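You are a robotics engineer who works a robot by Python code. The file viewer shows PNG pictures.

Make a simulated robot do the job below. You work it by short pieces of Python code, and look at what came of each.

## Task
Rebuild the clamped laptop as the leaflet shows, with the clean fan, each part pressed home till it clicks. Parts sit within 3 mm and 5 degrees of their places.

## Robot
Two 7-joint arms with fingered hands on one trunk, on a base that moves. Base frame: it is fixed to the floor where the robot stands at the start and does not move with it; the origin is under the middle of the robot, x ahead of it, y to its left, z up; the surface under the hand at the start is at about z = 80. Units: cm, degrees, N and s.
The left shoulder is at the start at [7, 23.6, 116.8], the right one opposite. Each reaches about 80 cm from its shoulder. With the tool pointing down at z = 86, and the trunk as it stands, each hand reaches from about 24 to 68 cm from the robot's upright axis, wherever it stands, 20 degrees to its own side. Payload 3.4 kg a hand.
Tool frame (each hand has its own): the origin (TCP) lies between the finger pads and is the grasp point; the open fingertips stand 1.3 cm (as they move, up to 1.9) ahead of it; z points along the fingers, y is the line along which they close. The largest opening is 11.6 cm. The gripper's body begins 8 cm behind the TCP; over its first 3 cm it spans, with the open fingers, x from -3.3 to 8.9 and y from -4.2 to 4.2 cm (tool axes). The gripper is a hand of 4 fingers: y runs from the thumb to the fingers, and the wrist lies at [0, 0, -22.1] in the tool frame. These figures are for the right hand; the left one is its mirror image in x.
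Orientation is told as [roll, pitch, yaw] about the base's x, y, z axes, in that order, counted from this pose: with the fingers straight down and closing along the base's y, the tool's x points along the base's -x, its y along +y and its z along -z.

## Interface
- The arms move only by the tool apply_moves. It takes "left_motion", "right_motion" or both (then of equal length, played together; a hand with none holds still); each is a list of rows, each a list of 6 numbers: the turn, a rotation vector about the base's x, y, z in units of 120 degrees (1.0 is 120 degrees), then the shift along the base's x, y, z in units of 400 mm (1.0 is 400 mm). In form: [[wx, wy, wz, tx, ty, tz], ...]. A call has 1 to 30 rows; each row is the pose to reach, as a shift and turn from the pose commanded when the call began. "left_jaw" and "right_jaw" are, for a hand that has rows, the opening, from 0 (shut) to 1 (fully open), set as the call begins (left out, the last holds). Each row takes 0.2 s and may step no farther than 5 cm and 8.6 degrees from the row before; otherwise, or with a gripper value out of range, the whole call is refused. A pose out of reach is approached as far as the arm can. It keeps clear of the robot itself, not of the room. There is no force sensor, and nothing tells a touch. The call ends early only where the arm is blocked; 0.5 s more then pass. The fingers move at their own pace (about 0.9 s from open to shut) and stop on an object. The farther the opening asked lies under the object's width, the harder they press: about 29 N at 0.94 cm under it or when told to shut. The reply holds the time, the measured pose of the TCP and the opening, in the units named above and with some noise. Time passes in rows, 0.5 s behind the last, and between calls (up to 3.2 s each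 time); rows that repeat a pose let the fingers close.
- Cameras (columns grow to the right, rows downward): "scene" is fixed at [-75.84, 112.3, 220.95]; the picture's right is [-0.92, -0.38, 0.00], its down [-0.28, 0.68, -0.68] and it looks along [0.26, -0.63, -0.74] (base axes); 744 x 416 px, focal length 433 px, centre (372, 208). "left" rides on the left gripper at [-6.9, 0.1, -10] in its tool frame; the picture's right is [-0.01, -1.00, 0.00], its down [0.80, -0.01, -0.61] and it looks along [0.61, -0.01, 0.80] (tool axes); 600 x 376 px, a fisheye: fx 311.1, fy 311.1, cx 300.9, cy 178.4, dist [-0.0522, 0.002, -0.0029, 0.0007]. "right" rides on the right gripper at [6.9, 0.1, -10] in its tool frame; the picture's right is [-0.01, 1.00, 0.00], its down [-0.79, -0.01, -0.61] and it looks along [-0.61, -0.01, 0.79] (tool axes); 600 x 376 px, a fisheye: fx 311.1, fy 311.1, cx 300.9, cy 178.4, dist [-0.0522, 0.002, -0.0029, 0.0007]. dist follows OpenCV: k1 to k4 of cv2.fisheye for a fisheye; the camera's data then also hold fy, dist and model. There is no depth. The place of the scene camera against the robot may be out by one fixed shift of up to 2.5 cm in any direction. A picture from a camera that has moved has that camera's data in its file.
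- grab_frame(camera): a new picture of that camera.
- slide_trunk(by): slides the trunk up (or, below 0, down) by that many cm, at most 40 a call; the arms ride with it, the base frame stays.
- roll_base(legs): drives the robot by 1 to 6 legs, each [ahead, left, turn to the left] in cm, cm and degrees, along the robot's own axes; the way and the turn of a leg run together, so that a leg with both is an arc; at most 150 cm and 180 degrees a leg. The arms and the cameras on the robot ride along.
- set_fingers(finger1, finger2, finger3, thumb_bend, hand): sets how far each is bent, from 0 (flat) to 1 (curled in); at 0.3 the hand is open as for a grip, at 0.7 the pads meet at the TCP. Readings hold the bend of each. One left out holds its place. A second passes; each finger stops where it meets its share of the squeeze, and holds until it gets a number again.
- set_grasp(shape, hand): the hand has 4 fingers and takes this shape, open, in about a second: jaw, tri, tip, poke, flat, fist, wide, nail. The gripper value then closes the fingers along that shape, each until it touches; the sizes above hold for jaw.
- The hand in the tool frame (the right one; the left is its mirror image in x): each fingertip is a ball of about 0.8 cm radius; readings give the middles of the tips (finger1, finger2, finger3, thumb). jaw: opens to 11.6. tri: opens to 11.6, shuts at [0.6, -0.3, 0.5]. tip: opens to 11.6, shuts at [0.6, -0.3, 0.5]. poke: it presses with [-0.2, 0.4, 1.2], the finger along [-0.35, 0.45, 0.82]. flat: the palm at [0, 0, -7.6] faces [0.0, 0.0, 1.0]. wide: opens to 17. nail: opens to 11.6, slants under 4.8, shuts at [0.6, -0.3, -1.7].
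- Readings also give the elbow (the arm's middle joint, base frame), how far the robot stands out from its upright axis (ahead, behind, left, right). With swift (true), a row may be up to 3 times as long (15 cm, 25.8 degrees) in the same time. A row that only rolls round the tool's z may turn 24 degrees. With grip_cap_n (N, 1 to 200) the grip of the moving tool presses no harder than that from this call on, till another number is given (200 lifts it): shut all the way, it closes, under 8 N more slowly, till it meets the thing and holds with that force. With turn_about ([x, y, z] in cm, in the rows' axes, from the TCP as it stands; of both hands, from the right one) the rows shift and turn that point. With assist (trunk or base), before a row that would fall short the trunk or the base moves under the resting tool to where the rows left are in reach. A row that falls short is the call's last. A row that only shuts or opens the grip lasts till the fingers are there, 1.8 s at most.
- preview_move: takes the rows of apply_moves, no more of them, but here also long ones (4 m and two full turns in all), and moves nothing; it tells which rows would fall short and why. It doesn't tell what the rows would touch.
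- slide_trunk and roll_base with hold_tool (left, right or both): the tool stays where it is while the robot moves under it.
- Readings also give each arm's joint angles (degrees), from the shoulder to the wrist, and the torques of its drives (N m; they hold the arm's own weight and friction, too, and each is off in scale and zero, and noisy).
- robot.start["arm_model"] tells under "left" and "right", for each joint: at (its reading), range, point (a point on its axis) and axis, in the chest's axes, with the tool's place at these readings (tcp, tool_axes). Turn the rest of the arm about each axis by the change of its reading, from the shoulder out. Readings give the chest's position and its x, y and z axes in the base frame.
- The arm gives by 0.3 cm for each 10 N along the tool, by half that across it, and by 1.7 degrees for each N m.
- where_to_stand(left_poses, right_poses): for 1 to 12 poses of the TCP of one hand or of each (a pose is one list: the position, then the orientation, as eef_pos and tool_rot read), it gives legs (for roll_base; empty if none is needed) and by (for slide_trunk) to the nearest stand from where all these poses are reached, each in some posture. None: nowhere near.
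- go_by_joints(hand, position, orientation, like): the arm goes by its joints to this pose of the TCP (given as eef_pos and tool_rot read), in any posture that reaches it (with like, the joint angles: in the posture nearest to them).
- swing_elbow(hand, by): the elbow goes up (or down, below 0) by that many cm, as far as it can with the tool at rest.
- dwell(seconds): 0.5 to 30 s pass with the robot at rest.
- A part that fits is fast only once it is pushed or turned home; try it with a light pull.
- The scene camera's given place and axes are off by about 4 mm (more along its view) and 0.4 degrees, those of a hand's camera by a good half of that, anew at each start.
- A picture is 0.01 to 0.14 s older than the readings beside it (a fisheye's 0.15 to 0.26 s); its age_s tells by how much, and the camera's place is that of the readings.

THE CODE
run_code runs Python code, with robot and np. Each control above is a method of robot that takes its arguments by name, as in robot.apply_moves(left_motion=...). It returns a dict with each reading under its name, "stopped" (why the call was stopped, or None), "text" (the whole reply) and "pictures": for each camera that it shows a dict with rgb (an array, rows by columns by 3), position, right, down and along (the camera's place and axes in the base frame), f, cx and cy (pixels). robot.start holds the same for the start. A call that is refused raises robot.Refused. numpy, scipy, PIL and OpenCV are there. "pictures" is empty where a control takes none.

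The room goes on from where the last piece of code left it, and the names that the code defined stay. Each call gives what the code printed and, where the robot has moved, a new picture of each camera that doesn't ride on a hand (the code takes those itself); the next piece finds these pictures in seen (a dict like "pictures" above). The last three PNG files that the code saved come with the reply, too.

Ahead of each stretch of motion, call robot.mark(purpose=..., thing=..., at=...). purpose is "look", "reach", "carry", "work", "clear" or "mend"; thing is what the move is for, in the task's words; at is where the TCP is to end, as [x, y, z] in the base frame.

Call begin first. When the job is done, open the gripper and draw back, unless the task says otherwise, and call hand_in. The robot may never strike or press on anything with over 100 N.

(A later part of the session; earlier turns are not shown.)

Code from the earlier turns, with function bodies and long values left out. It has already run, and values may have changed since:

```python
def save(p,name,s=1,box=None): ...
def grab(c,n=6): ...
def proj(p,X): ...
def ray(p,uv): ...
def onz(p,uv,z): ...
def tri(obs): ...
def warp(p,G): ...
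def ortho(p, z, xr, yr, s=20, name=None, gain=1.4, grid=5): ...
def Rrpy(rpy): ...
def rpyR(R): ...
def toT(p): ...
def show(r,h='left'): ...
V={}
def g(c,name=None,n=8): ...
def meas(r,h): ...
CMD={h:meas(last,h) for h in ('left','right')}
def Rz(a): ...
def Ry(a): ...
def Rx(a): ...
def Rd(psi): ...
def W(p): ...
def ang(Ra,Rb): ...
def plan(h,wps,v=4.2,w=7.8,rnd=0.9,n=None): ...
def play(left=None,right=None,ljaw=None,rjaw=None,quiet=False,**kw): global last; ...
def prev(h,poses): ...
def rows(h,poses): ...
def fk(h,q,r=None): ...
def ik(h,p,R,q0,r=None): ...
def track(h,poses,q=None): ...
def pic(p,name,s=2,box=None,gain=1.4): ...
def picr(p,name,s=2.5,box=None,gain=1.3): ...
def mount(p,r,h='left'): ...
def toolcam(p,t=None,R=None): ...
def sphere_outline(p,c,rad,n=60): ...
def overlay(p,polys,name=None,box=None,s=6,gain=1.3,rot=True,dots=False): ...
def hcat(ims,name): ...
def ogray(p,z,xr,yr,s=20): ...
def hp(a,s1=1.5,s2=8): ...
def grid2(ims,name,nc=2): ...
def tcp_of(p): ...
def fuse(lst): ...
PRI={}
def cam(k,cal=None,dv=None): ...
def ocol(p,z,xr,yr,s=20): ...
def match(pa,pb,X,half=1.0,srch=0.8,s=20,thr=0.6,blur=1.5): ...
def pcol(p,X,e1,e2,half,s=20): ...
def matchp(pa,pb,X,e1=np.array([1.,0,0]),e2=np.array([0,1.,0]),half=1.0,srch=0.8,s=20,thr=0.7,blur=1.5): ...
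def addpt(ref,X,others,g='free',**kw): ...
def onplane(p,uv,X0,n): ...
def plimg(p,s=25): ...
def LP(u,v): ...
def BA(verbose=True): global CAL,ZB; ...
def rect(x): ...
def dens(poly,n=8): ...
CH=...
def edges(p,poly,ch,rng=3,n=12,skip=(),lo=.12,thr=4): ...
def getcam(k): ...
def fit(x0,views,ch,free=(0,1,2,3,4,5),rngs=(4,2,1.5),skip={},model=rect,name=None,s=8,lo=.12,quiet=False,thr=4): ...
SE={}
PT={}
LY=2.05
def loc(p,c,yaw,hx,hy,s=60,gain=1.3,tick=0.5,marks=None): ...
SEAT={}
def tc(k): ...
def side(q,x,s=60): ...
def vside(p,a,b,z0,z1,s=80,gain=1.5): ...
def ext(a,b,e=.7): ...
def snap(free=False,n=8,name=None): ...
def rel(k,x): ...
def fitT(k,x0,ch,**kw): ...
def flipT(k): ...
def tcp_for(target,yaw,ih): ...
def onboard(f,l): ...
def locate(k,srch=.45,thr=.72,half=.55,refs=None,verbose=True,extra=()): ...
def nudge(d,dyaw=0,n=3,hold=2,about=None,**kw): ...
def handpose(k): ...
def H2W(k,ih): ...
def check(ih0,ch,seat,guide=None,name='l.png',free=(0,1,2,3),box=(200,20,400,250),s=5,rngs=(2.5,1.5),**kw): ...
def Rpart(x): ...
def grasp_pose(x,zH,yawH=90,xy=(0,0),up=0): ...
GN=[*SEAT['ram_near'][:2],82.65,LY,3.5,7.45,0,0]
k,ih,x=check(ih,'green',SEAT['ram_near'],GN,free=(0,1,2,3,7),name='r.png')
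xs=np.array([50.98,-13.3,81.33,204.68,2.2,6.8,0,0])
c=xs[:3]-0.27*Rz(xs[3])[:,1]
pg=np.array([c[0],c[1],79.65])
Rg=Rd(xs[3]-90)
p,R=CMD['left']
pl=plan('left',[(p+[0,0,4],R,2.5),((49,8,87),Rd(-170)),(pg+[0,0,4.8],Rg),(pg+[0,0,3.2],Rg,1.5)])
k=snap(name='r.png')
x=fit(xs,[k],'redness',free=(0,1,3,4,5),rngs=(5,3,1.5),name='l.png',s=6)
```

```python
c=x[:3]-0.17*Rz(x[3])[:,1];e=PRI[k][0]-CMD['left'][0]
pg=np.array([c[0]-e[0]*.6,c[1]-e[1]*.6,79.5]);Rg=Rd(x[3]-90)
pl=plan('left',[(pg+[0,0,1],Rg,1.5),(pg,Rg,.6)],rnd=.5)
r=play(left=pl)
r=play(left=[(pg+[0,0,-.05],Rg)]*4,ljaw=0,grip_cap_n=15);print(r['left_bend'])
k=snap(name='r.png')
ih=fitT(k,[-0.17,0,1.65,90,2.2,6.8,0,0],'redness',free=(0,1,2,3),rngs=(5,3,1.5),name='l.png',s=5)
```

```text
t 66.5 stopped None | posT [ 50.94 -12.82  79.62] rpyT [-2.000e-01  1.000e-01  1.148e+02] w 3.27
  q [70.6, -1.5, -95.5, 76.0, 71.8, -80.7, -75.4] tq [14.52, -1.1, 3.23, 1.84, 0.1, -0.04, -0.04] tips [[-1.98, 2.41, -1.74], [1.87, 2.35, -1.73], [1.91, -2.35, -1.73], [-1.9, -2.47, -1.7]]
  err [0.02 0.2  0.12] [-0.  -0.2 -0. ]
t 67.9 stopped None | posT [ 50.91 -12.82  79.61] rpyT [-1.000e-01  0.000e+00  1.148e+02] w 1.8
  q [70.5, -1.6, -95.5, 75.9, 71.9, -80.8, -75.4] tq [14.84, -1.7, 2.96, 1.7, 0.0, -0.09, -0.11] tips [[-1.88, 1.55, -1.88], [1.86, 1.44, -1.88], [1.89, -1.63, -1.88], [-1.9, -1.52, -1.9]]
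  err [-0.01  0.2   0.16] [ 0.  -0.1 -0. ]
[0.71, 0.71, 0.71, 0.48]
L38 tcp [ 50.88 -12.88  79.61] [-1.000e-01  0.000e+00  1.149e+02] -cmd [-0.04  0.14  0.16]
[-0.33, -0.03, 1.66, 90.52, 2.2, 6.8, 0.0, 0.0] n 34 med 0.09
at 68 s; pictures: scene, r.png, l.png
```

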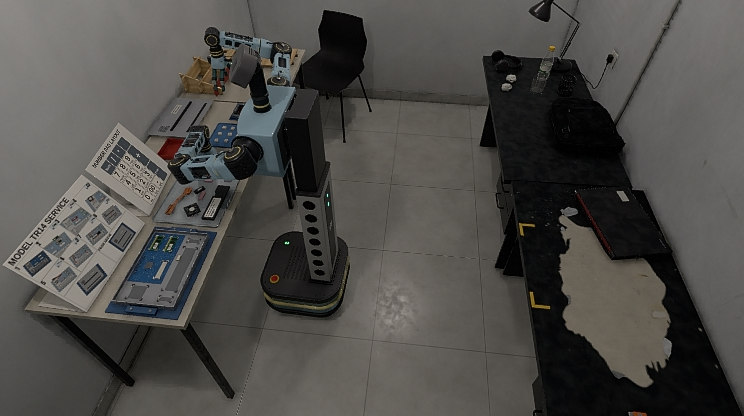

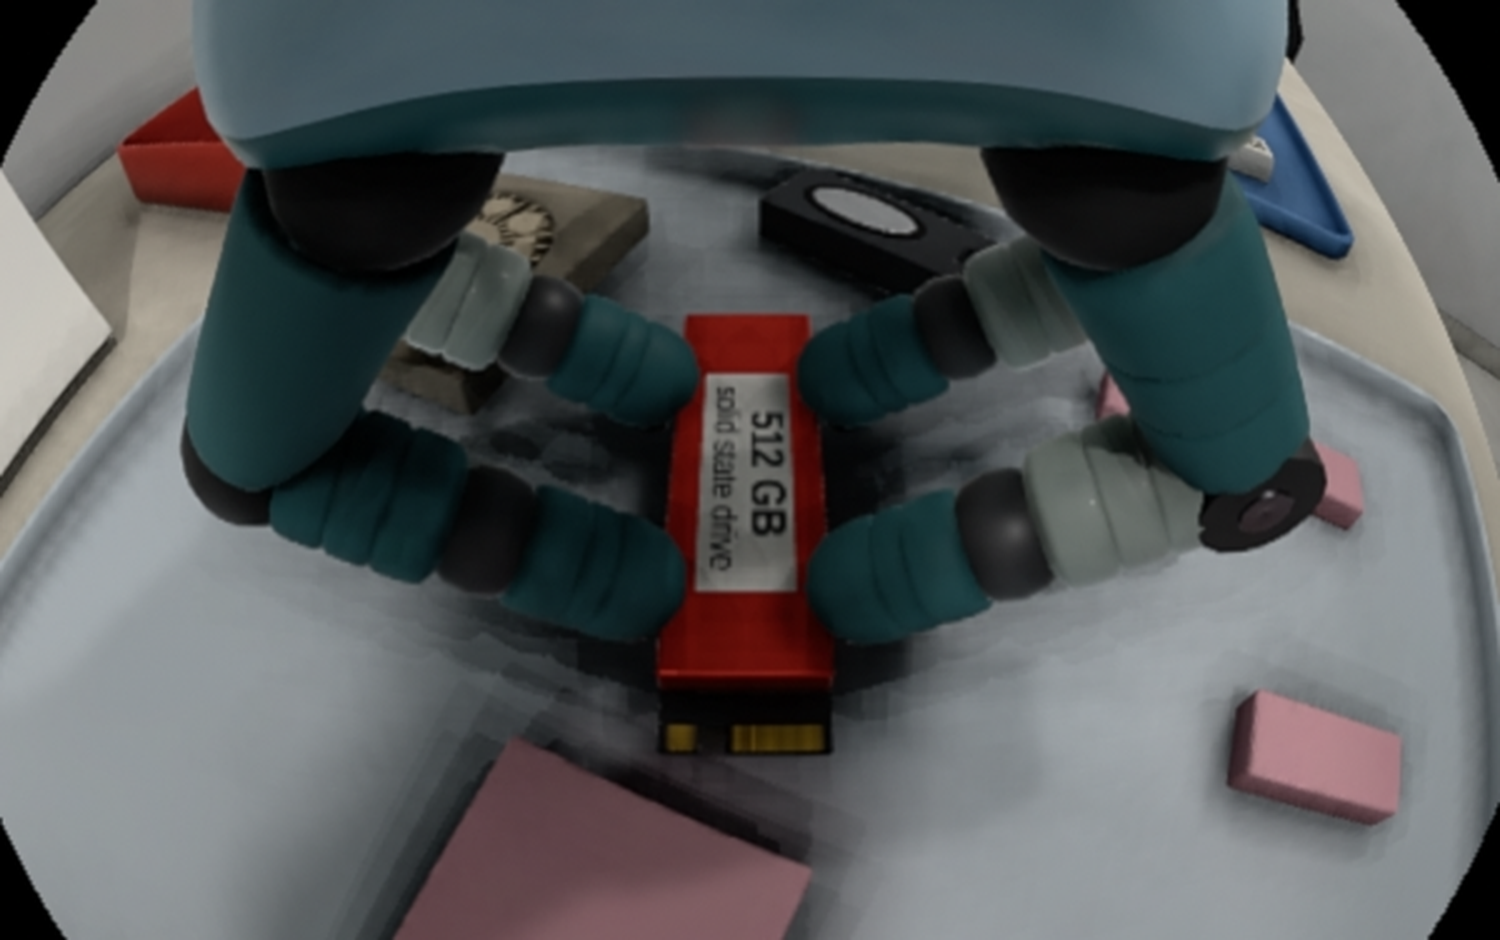

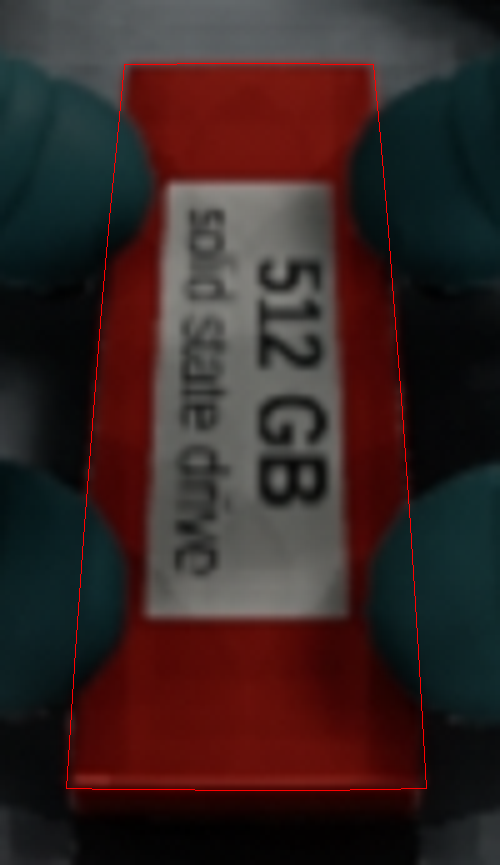

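```python
robot.mark(purpose='carry',thing='SSD',at=W((*SEAT['ssd'][:2],81.4)))
p,R=CMD['left']
r=play(left=[(p+[0,0,z],R) for z in (.4,1.1,1.8,2.2)])
k=snap();ih2=fitT(k,ih,'redness',free=(0,1,2,3),rngs=(4,3,1.5))
if r['left_width']>1.5 and abs(ih2[2]-ih[2])<.2:
    ih=ih2
    OFFS=0.17   # red top's centre lies this far along +l from the board's centre
    TS=SEAT['ssd']+OFFS*Rz(LY)[:,1]
    p1,R1=tcp_for((*TS[:2],84.0),LY+.15,ih);p1=p1+[0.1,-0.22,0]
    p,R=CMD['left']
    pl=plan('left',[(p+[0,0,3],R,3),((48,14,85.5),Rd(-168)),((p1[0],p1[1]-1,85.2),R1),(p1,R1,1.3)])
    print(len(pl),track('left',pl))
    r=play(left=pl+pl[-1:])
    GS=[*SEAT['ssd'][:2],82.55,LY,2.75,8.6,0,0]
    k,ih,x=check(ih,'redness',TS,GS)
    picr(V[k],'r.png')
```

```text
t 69.3 stopped None | posT [ 50.75 -13.04  81.72] rpyT [-1.000e-01  0.000e+00  1.148e+02] w 1.46
  q [72.3, -0.8, -93.8, 78.5, 73.0, -83.1, -74.5] tq [15.44, -1.64, 4.08, 1.86, 0.07, -0.06, -0.08] tips [[-1.9, 1.37, -1.87], [1.99, 1.37, -1.9], [1.92, -1.56, -1.83], [-1.88, -1.45, -1.82]]
  err [-0.17 -0.01  0.07] [ 0.  -0.1 -0. ]
L39 tcp [ 50.81 -12.98  81.83] [-1.000e-01 -0.000e+00  1.148e+02] -cmd [-0.11  0.04  0.18]
[-0.34, -0.06, 1.46, 96.34, 2.2, 6.8, 0.0, 0.0] n 18 med 0.17
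at 69 s; pictures: scene
```

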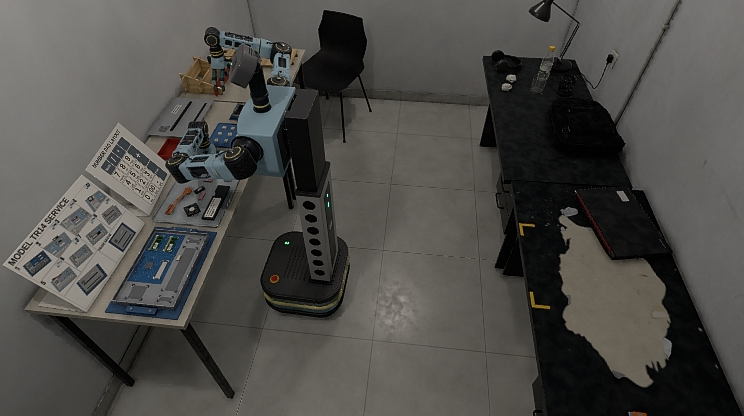

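```python
k=snap(name='r.png')
ih2=fitT(k,[-0.33,0,1.4,90.5,2.2,6.8,0,0],'redness',free=(0,1,2,3,6,7),rngs=(8,5,3,1.5),name='l.png',s=5)
```

```text
L40 tcp [ 50.81 -12.98  81.83] [-1.000e-01 -0.000e+00  1.148e+02] -cmd [-0.11  0.04  0.18]
[-0.32, -0.18, 1.41, 89.83, 2.2, 6.8, -0.25, -16.77] n 35 med 0.07
at 69 s; pictures: r.png, l.png
```

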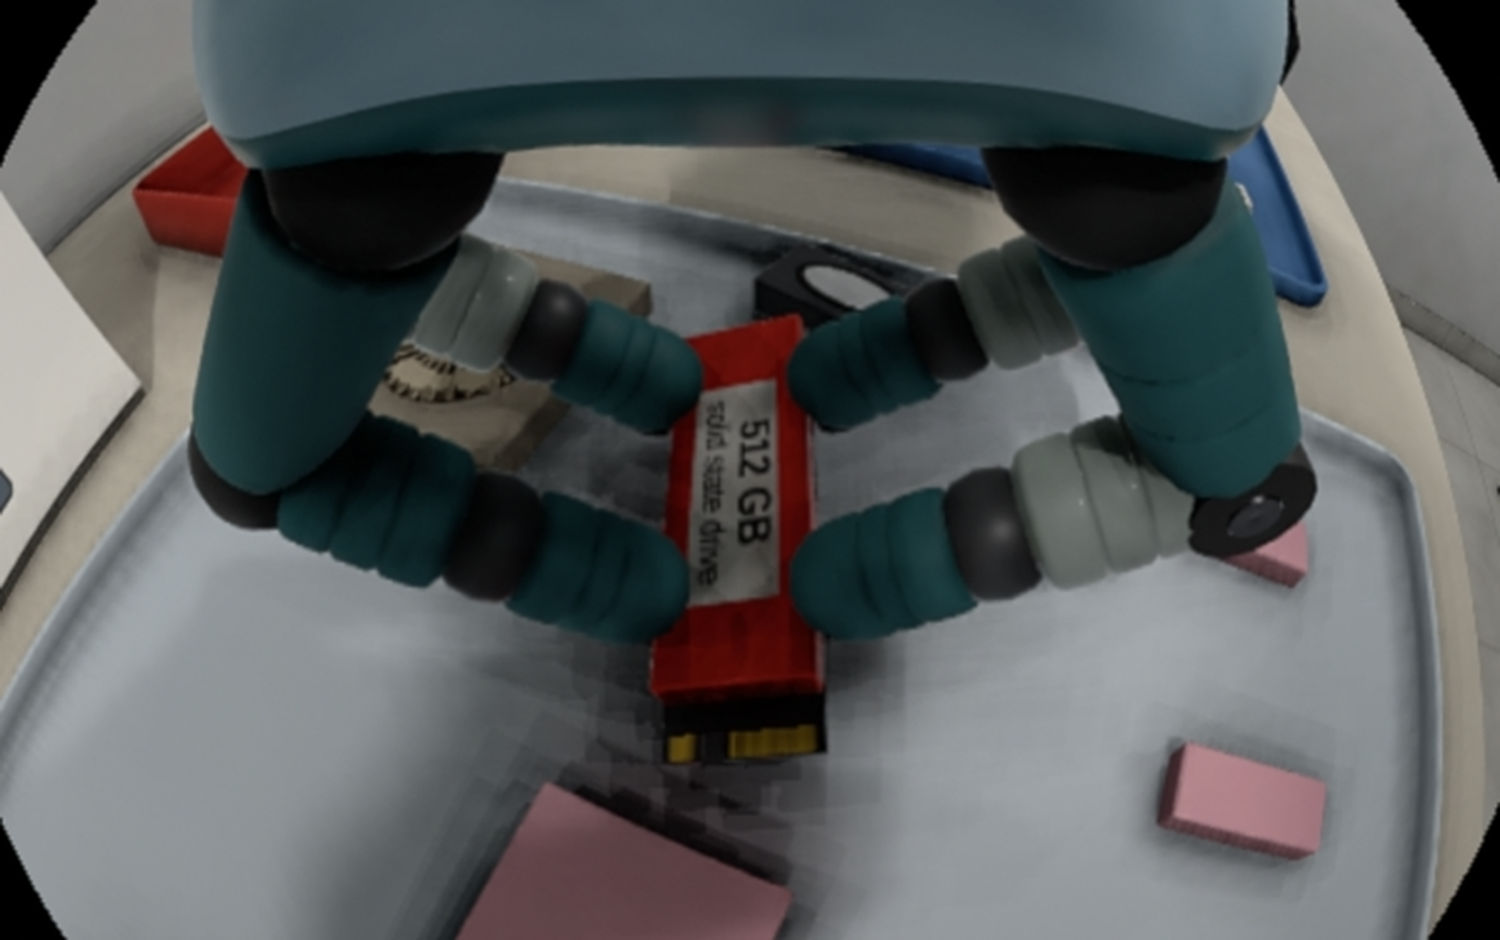

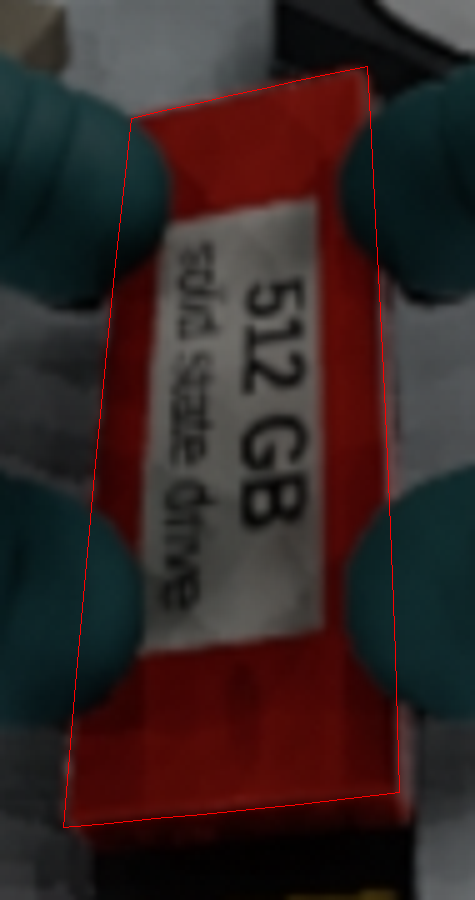

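```python
p,R=CMD['left'];print(p)
robot.mark(purpose='mend',thing='SSD',at=W((p[0],p[1],80)))
r=play(left=[(np.r_[p[:2],z],R) for z in (81.2,80.5,80.1,79.95)],quiet=True)
p,R=CMD['left']
r=play(left=[(p+[0,0,z],R) for z in (0,0,0,.8,2.2,3.4,4.0)],ljaw=3.6/11.6)
r=robot.set_grasp(shape='jaw',hand='left');last=r;show(r)
k=snap(name='r.png')
x=fit([50.92,-13.17,81.27,204.8,2.2,6.8,0,0],[k],'redness',free=(0,1,3),rngs=(6,3,1.5),name='l.png',s=6)
```

```text
[ 50.91909349 -13.02158006  81.65      ]
t 73.1 stopped None | posT [ 50.93 -12.81  83.92] rpyT [-1.000e-01  0.000e+00  1.148e+02] w 3.6
  q [73.9, -0.1, -91.5, 80.6, 74.1, -85.9, -73.9] tq [16.67, -1.43, 4.25, 1.93, 0.07, -0.06, -0.11] tips [[-1.86, 2.53, -1.71], [1.94, 2.5, -1.74], [1.83, -2.48, -1.72], [-1.94, -2.63, -1.56]]
  err [ 0.01  0.21 -0.03] [ 0.  -0.1 -0. ]
t 74.0 stopped None | posT [ 50.93 -12.82  83.91] rpyT [-1.000e-01  0.000e+00  1.148e+02] w 11.33
  q [73.9, -0.2, -91.5, 80.5, 74.1, -85.9, -74.0] tq [16.31, -0.99, 3.78, 2.07, 0.05, -0.03, -0.06] tips [[-1.84, 6.43, 0.44], [1.87, 6.29, 0.42], [1.84, -6.44, 0.5], [-1.89, -6.52, 0.43]]
L41 tcp [ 50.83 -12.92  84.04] [ -0.2  -0.  114.8] -cmd [-0.09  0.1   0.09]
[51.01, -13.25, 81.27, 205.23, 2.2, 6.8, 0.0, 0.0] n 48 med 0.1
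at 74 s; pictures: scene, r.png, l.png
```

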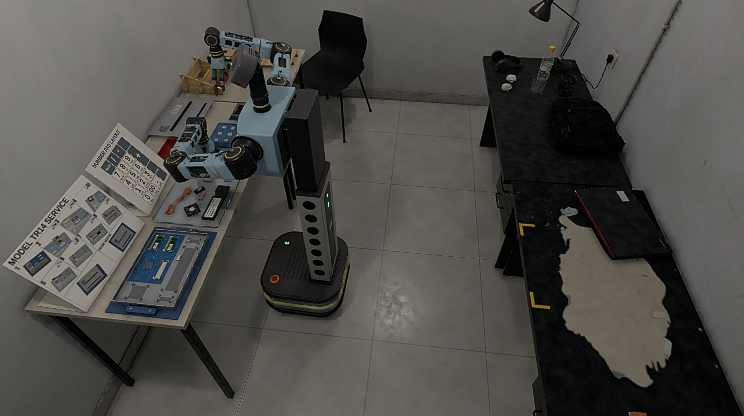

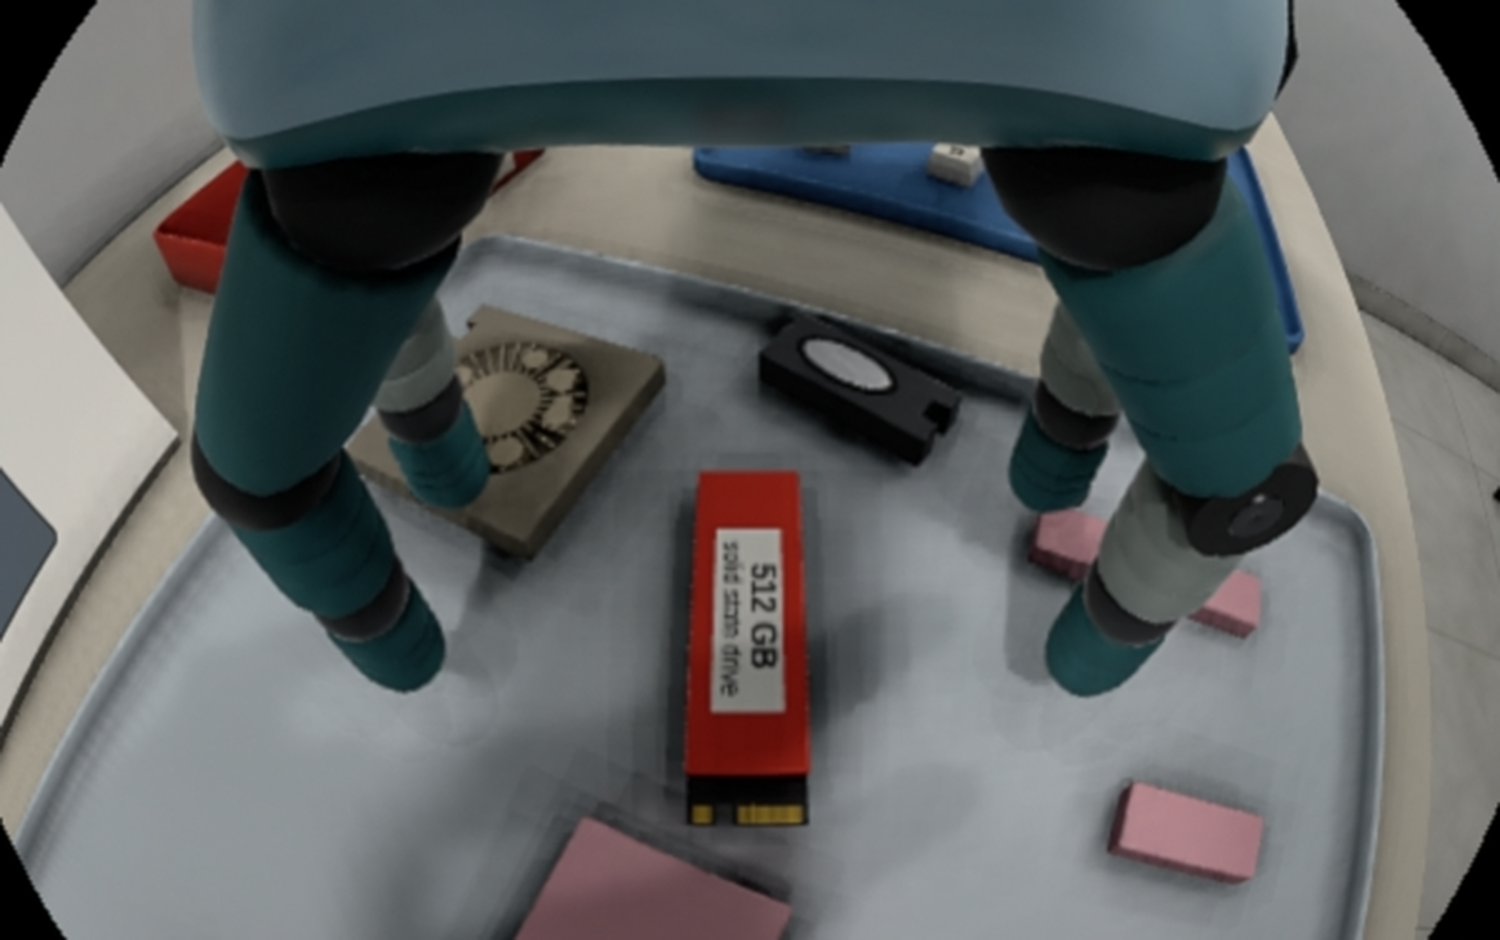

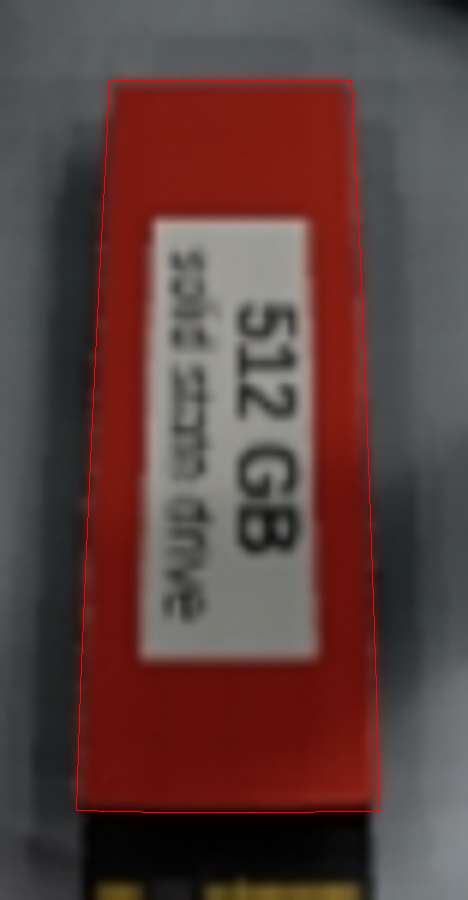

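```python
c=x[:3]-0.17*Rz(x[3])[:,1]
pg=np.array([c[0]+.05,c[1]-.12,82.6]);Rg=Rd(x[3]-90)
pl=plan('left',[(pg+[0,0,1.2],Rg,.1),(pg,Rg,.6)],rnd=.4)
print(len(pl))
r=play(left=pl,ljaw=3.3/11.6);print(r['left_bend'])
k=snap(name='r.png')
```

```text
6
t 75.8 stopped None | posT [ 50.85 -13.26  82.68] rpyT [-1.000e-01 -2.000e-01  1.154e+02] w 3.23
  q [72.6, -1.3, -92.4, 78.2, 73.2, -84.6, -74.2] tq [15.34, -1.36, 4.15, 2.29, -0.05, 0.03, 0.02] tips [[-1.85, 2.39, 0.37], [1.92, 2.46, 0.39], [1.93, -2.26, 0.38], [-1.84, -2.33, 0.39]]
  err [-0.13 -0.04  0.08] [ 0.2 -0.   0.2]
[0.59, 0.59, 0.6, 0.59]
L42 tcp [ 50.88 -13.26  82.67] [-1.000e-01 -1.000e-01  1.153e+02] -cmd [-0.1  -0.04  0.07]
at 76 s; pictures: scene, r.png
```

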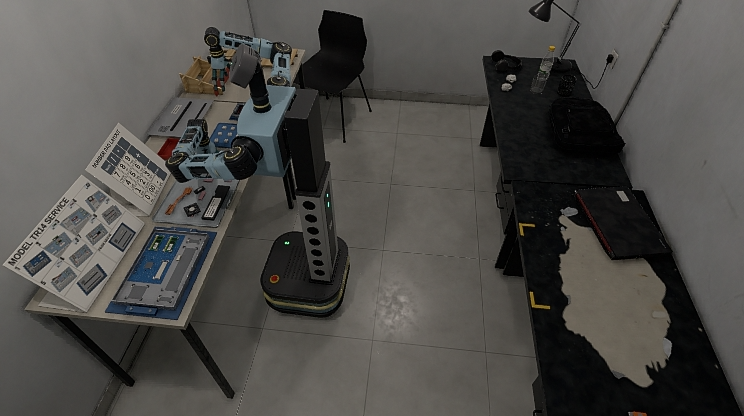

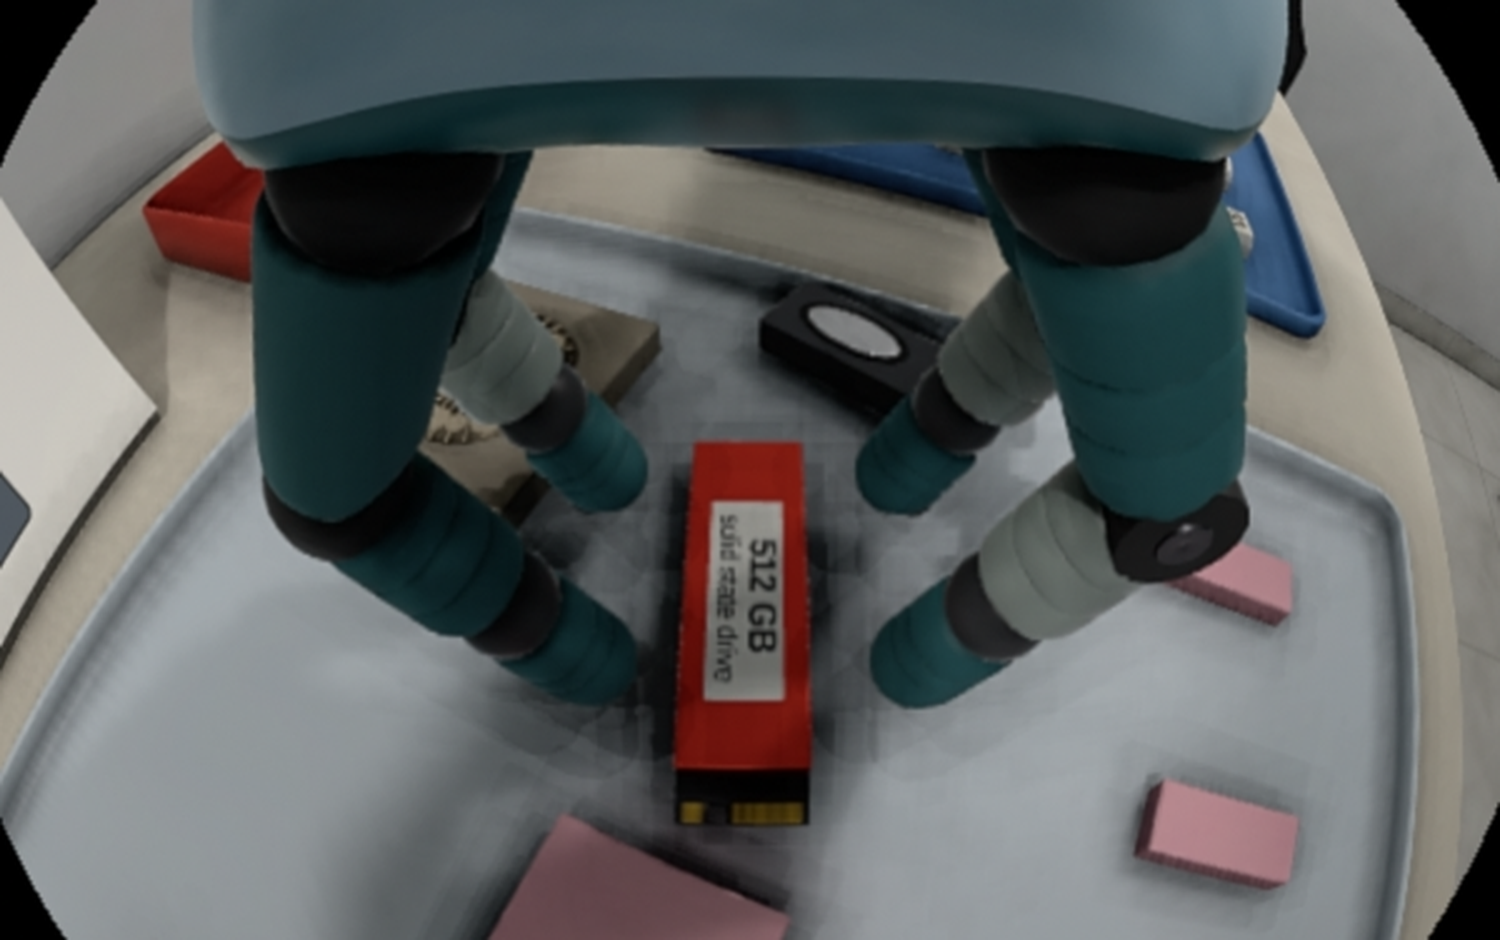

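```python
p,R=CMD['left']
r=play(left=[(np.r_[p[:2],z],R) for z in (82.2,81.7,81.4,81.3)])
p,R=CMD['left']
r=play(left=[(p,R)]*3,ljaw=0,grip_cap_n=10)
k=snap();ih=fitT(k,[-0.17,0,-0.25,90,2.2,6.8,0,0],'redness',free=(0,1,2,3),rngs=(5,3,1.5))
robot.mark(purpose='carry',thing='SSD',at=W((*SEAT['ssd'][:2],83.3)))
r=play(left=[(p+[0,0,z],R) for z in (.4,1.1,1.8,2.2)])
k=snap(name='r.png');ih2=fitT(k,ih,'redness',free=(0,1,2,3,7),rngs=(5,3,1.5),name='l.png',s=5)
```

```text
t 77.2 stopped None | posT [ 50.85 -13.28  81.75] rpyT [  0.    0.  115.3] w 3.23
  q [71.6, -1.8, -93.0, 77.0, 72.4, -83.6, -74.7] tq [10.35, -0.75, 0.93, 1.09, 0.18, -0.35, -0.05] tips [[-1.86, 2.46, 0.53], [1.88, 2.44, 0.59], [1.93, -2.45, 0.51], [-1.96, -2.4, 0.53]]
  err [-0.14 -0.06  0.45] [0.  0.  0.1]
t 78.4 stopped None | posT [ 50.86 -13.27  81.72] rpyT [  0.    0.  115.3] w 1.88
  q [71.6, -1.8, -93.0, 76.8, 72.4, -83.6, -74.8] tq [11.17, -0.01, 1.95, 1.02, -0.22, 0.21, -0.15] tips [[-1.88, 1.8, 0.43], [1.91, 1.64, 0.44], [1.92, -1.69, 0.38], [-1.83, -1.51, 0.41]]
  err [-0.12 -0.05  0.42] [0.  0.  0.1]
L43 tcp [ 50.83 -13.24  81.77] [ -0.   -0.  115.3] -cmd [-0.16 -0.03  0.47]
[0.59, 0.08, -0.64, 94.02, 2.2, 6.8, 0.0, 0.0] n 21 med 0.13
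t 79.7 stopped None | posT [ 50.87 -13.15  83.55] rpyT [-0.000e+00 -1.000e-01  1.153e+02] w 1.72
  q [74.1, -1.0, -92.6, 79.3, 74.6, -84.9, -73.6] tq [16.15, -1.71, 4.04, 1.63, 0.07, -0.07, -0.05] tips [[-1.88, 1.8, 0.43], [1.91, 1.64, 0.44], [1.92, -1.69, 0.38], [-1.83, -1.51, 0.41]]
  err [-0.12  0.07  0.05] [0.1 0.  0.1]
L44 tcp [ 50.84 -13.18  83.57] [-0.000e+00 -1.000e-01  1.154e+02] -cmd [-0.14  0.04  0.07]
Traceback (most recent call last):
  File "code58", line 9, in <module>
    k=snap(name='r.png');ih2=fitT(k,ih,'redness',free=(0,1,2,3,7),rngs=(5,3,1.5),name='l.png',s=5)
                             ~~~~^^^^^^^^^^^^^^^^^^^^^^^^^^^^^^^^^^^^^^^^^^^^^^^^^^^^^^^^^^^^^^^^^
  File "code26", line 5, in fitT
    return fit(x0,[flipT(k)],ch,**kw)
  File "code18", line 38, in fit
    sol=least_squares(f,x[free],loss='cauchy',f_scale=.3);x[free]=sol.x
  File "code18", line 37, in f
    return np.concatenate(res)
           ~~~~~~~~~~~~~~^^^^^
ValueError: need at least one array to concatenate
at 80 s; pictures: scene, r.png
```

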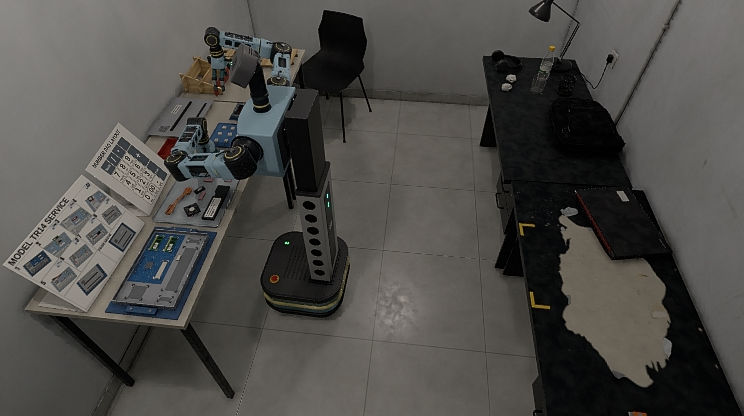

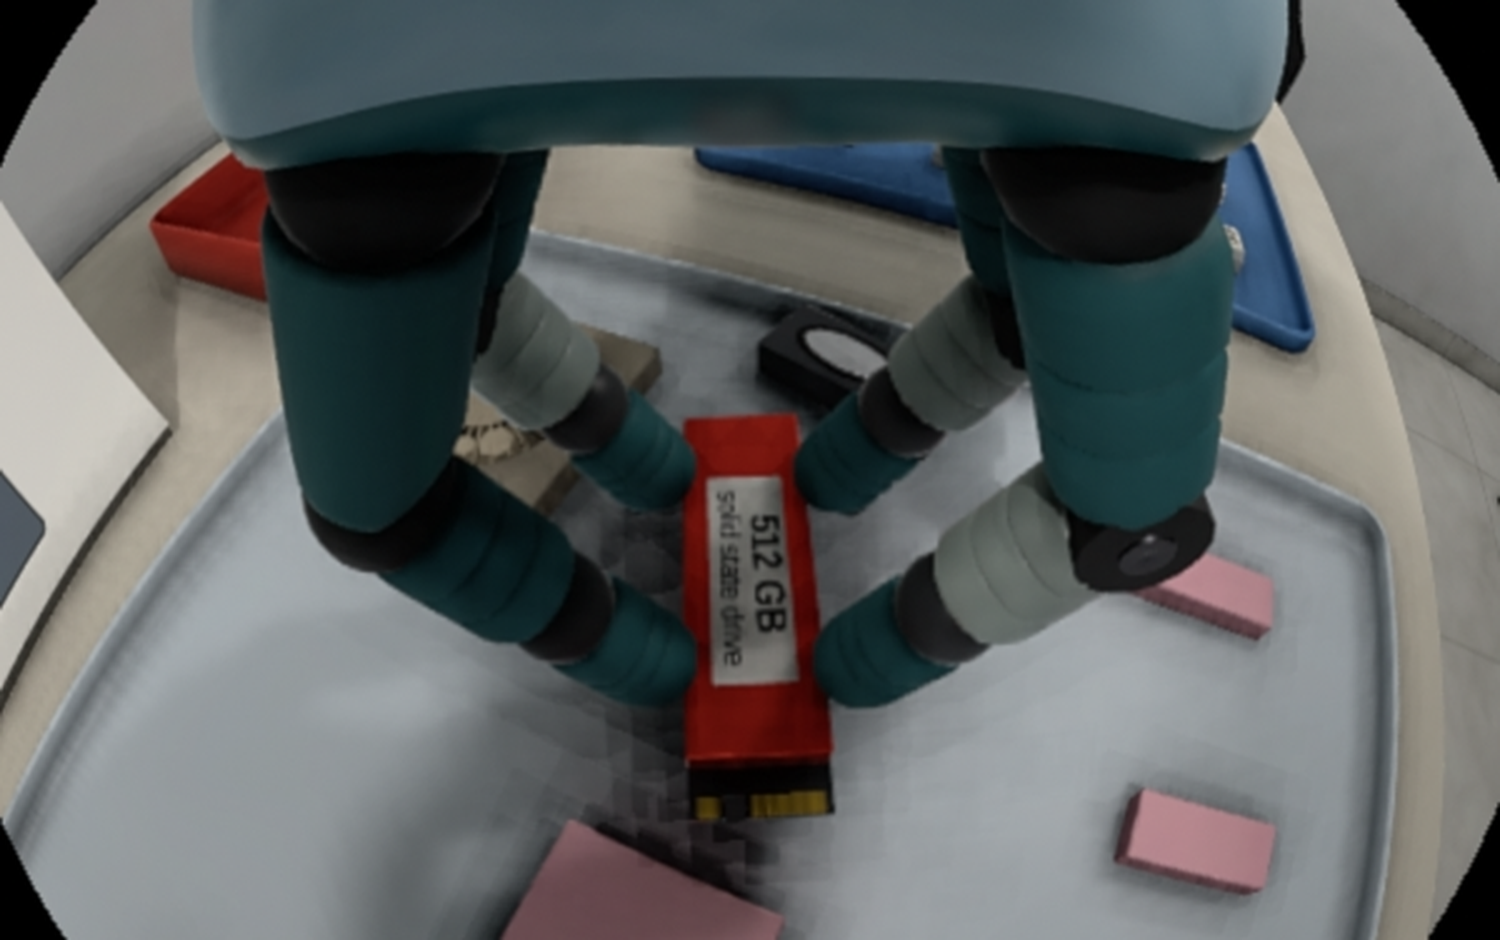

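```python
k=snap()
for kk in ('L43',k):
    ih=fitT(kk,[-0.1,0.05,-0.5,93,2.2,6.8,0,0],'redness',free=(0,1,2,3,6,7),rngs=(7,4,2,1.5),name='l.png',s=5)
loc(flipT(k),ih[:3]-[0,0,.6],Rpart(ih),2.2,5.5,120,gain=2).save('s.png')
```

```text
L45 tcp [ 50.84 -13.18  83.57] [-0.000e+00 -1.000e-01  1.154e+02] -cmd [-0.14  0.04  0.07]
[-0.05, 0.03, -0.65, 94.08, 2.2, 6.8, 0.4, -0.04] n 45 med 0.11
[-0.09, 0.0, -0.79, 93.12, 2.2, 6.8, 1.26, -0.75] n 38 med 0.11
at 80 s; pictures: l.png, s.png
```

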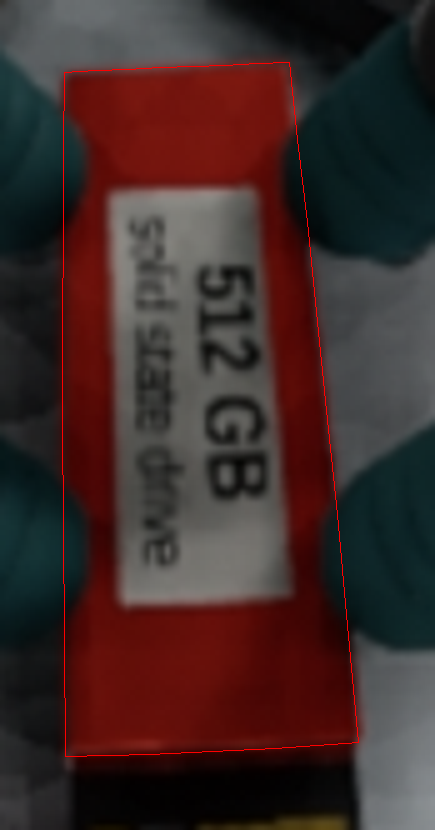

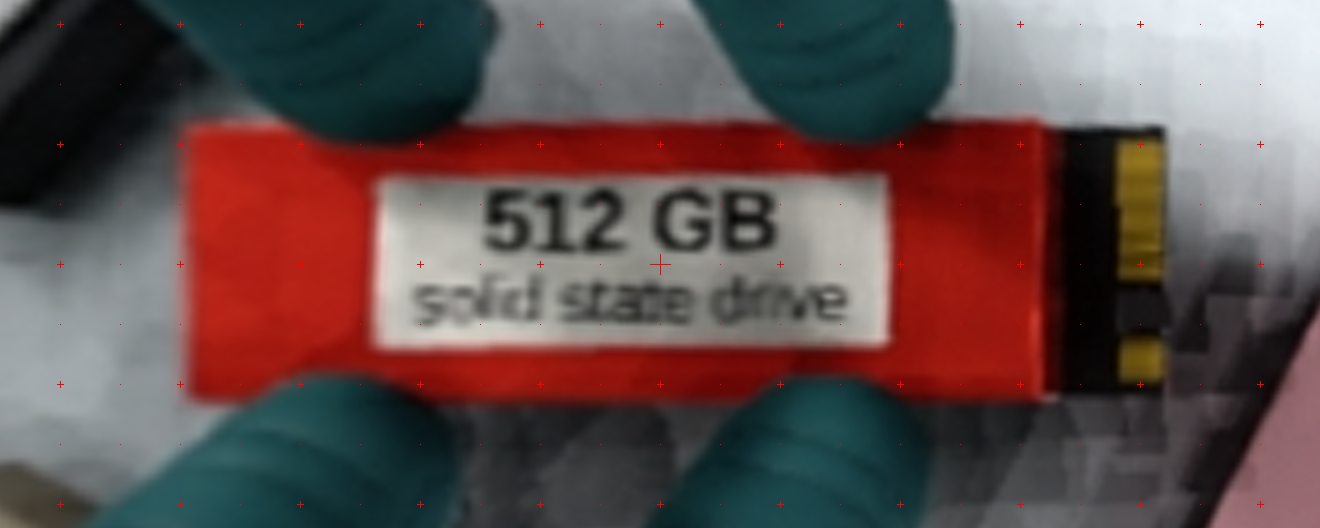

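```python
def shift(ka,kb,X,half=1.0):
    m=matchp(flipT(ka),flipT(kb),np.array(X,float),half=half,srch=.4,s=40,thr=.5)
    return None if m is None else np.round(m[0]-proj(flipT(ka),X),2)
for X in ((-1.3,0,-.7),(1.3,0,-.7),(3.8,.2,-1.3)):print(shift('L43','L45',X,.7),shift('L44','L45',X,.7))
r=robot.dwell(seconds=1.0);last=r;show(r)
k=snap(name='r.png')
for X in ((-1.3,0,-.7),(1.3,0,-.7),(3.8,.2,-1.3)):print(shift('L45',k,X,.7))
ih=fitT(k,ih,'redness',free=(0,1,2,3,6,7),rngs=(4,2,1.5),name='l.png',s=5)
```

```text
[ 0.29 -0.4 ] [-0.01  0.  ]
[ 1.   -0.34] [ 0.01 -0.01]
[ 1.68 -0.18] [0.01 0.01]
t 80.7 stopped None | posT [ 50.87 -13.15  83.53] rpyT [-0.000e+00 -1.000e-01  1.153e+02] w 1.74
  q [74.1, -1.0, -92.6, 79.2, 74.6, -84.9, -73.6] tq [15.97, -1.01, 3.82, 1.97, 0.05, -0.03, -0.02] tips [[-1.88, 1.8, 0.43], [1.91, 1.64, 0.44], [1.92, -1.69, 0.38], [-1.83, -1.51, 0.41]]
L46 tcp [ 50.84 -13.18  83.55] [-0.000e+00 -1.000e-01  1.153e+02] -cmd [-0.14  0.04  0.05]
[-0.02 -0.07]
[-0.52 -0.26]
[-1.23 -0.25]
[-0.08, 0.02, -0.79, 93.85, 2.2, 6.8, 1.68, -1.64] n 38 med 0.11
at 81 s; pictures: scene, r.png, l.png
```

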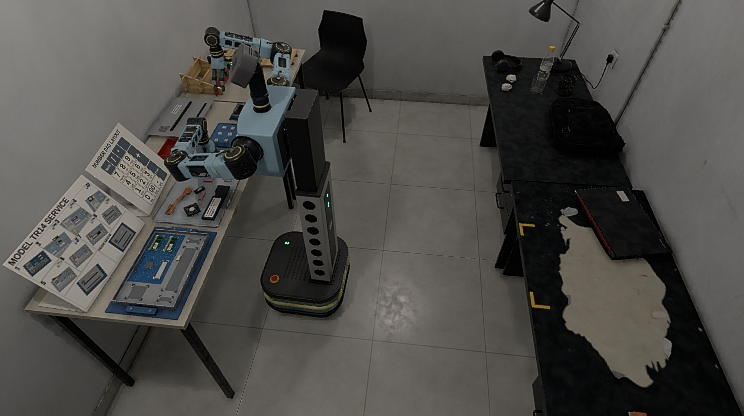

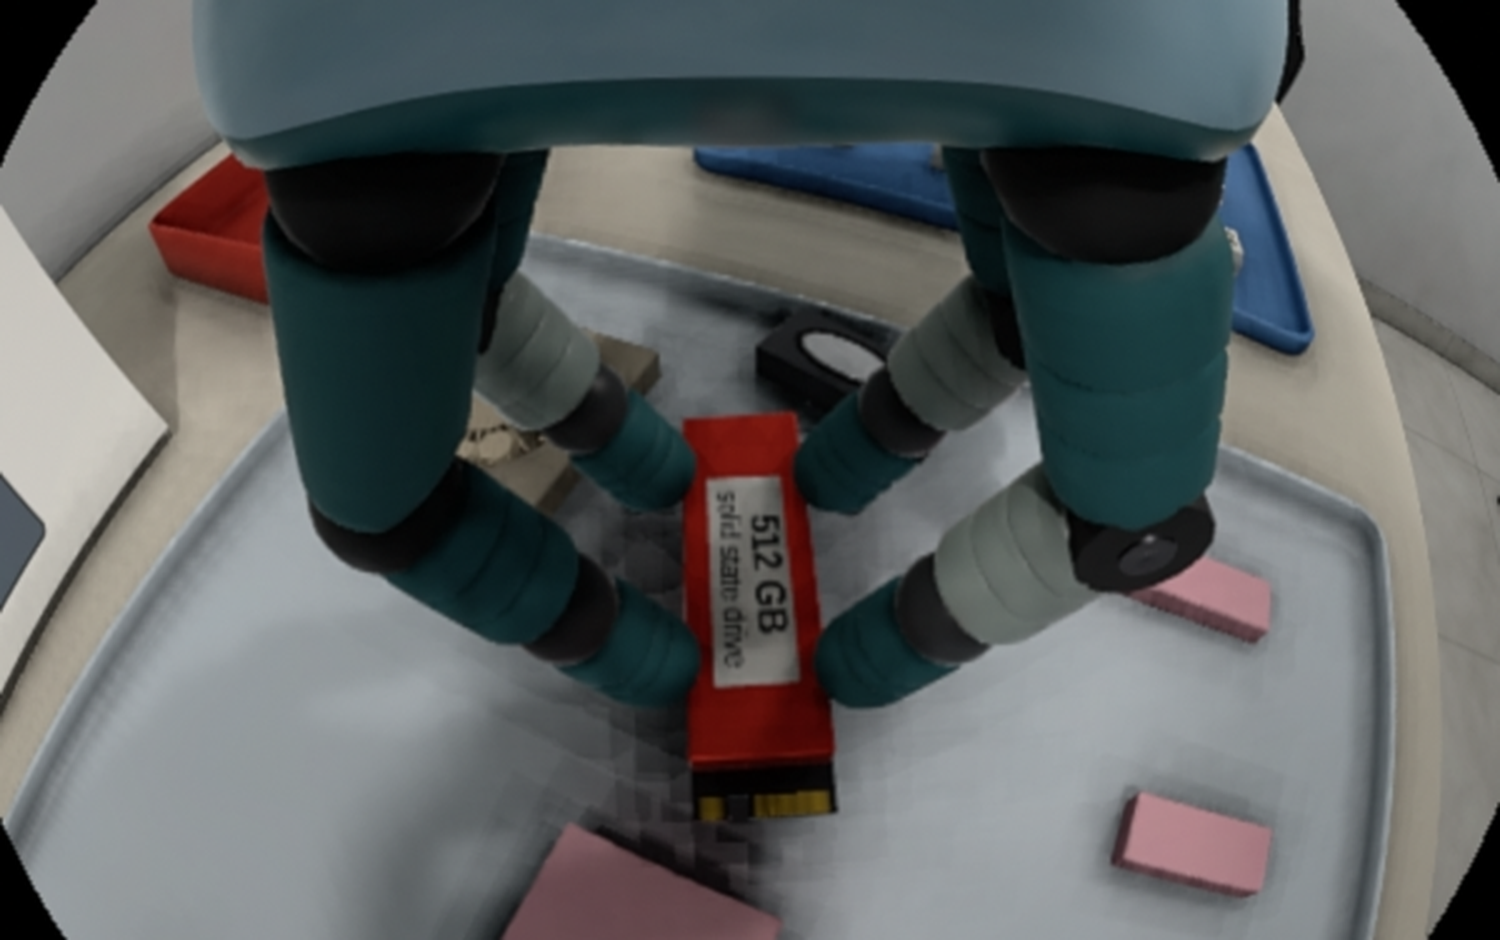

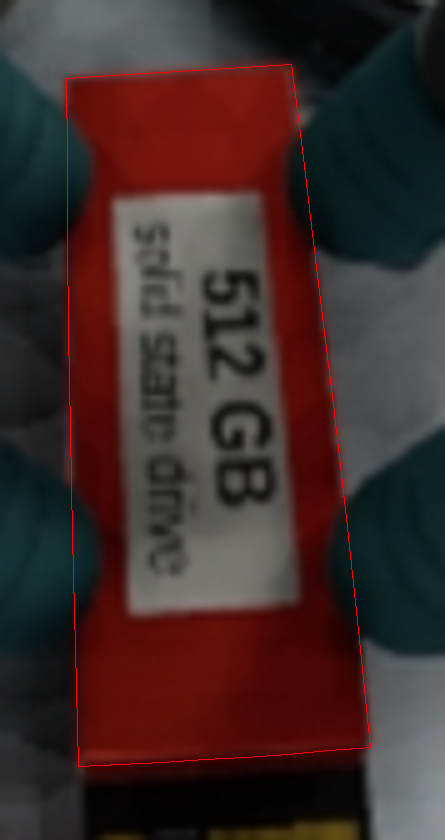

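```python
ih=np.array([-0.06,0.02,-0.72,93.6,2.2,6.8,0.6,-0.8])
OFFS=0.2
TS=SEAT['ssd']+OFFS*Rz(LY)[:,1]
p1,R1=tcp_for((*TS[:2],83.8),LY+.1,ih);p1=p1+[0.1,-0.25,0]
p,R=CMD['left']
pl=plan('left',[(p+[0,1,2.2],Rz(8)@R,3),((48,14,86.6),Rd(-168)),((p1[0],p1[1]-2,86.2),R1),(p1,R1,1.4)],w=8.3)
print(len(pl),track('left',pl))
r=play(left=pl+pl[-1:],grip_cap_n=6)
GS=[*SEAT['ssd'][:2],82.55,LY,2.75,8.6,0,0]
picr(g('left'),'r.png')
k,ih,x=check(ih,'redness',TS,GS,free=(0,1,2,3,6,7),rngs=(5,3,1.5))
```

```text
23 (array([ 65.6,  92.1, -84.5, 100. ,  88.4, -71.9,   6.4]), np.float64(0.0))
t 86.4 stopped None | posT [46.99 45.25 84.61] rpyT [ -0.9  -0.5 -91.3] w 0.04
  q [61.3, 93.1, -79.7, 101.5, 88.4, -72.3, 7.1] tq [8.14, 5.19, 4.13, 0.61, 0.08, -0.06, 0.03] tips [[-1.96, 0.68, 0.56], [1.95, 0.44, 0.38], [1.89, -0.7, 0.37], [-1.91, -0.42, 0.35]]
  err [-0.02 -0.01  0.09] [0.2 0.1 0.1]
L47 tcp [46.94 45.3  84.67] [ -0.9  -0.5 -91.3] -cmd [-0.08  0.04  0.15]
L47 located 40 inl 37 med 0.35 dv [-0.07  0.18  0.05 -0.21 -0.02 -0.23] tcp-cmd [-0.14  0.22  0.2 ]
[-0.11, -0.08, -0.66, 93.6, 2.2, 6.8, 0.6, -0.8] n 2 med 0.0
  part [46.78, 45.58, 84.06, 2.02, 2.2, 6.8, -0.09, 0.08] off seat [-0.15  0.02  1.78] dyaw -0.03
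at 86 s; pictures: scene, r.png, l.png
```

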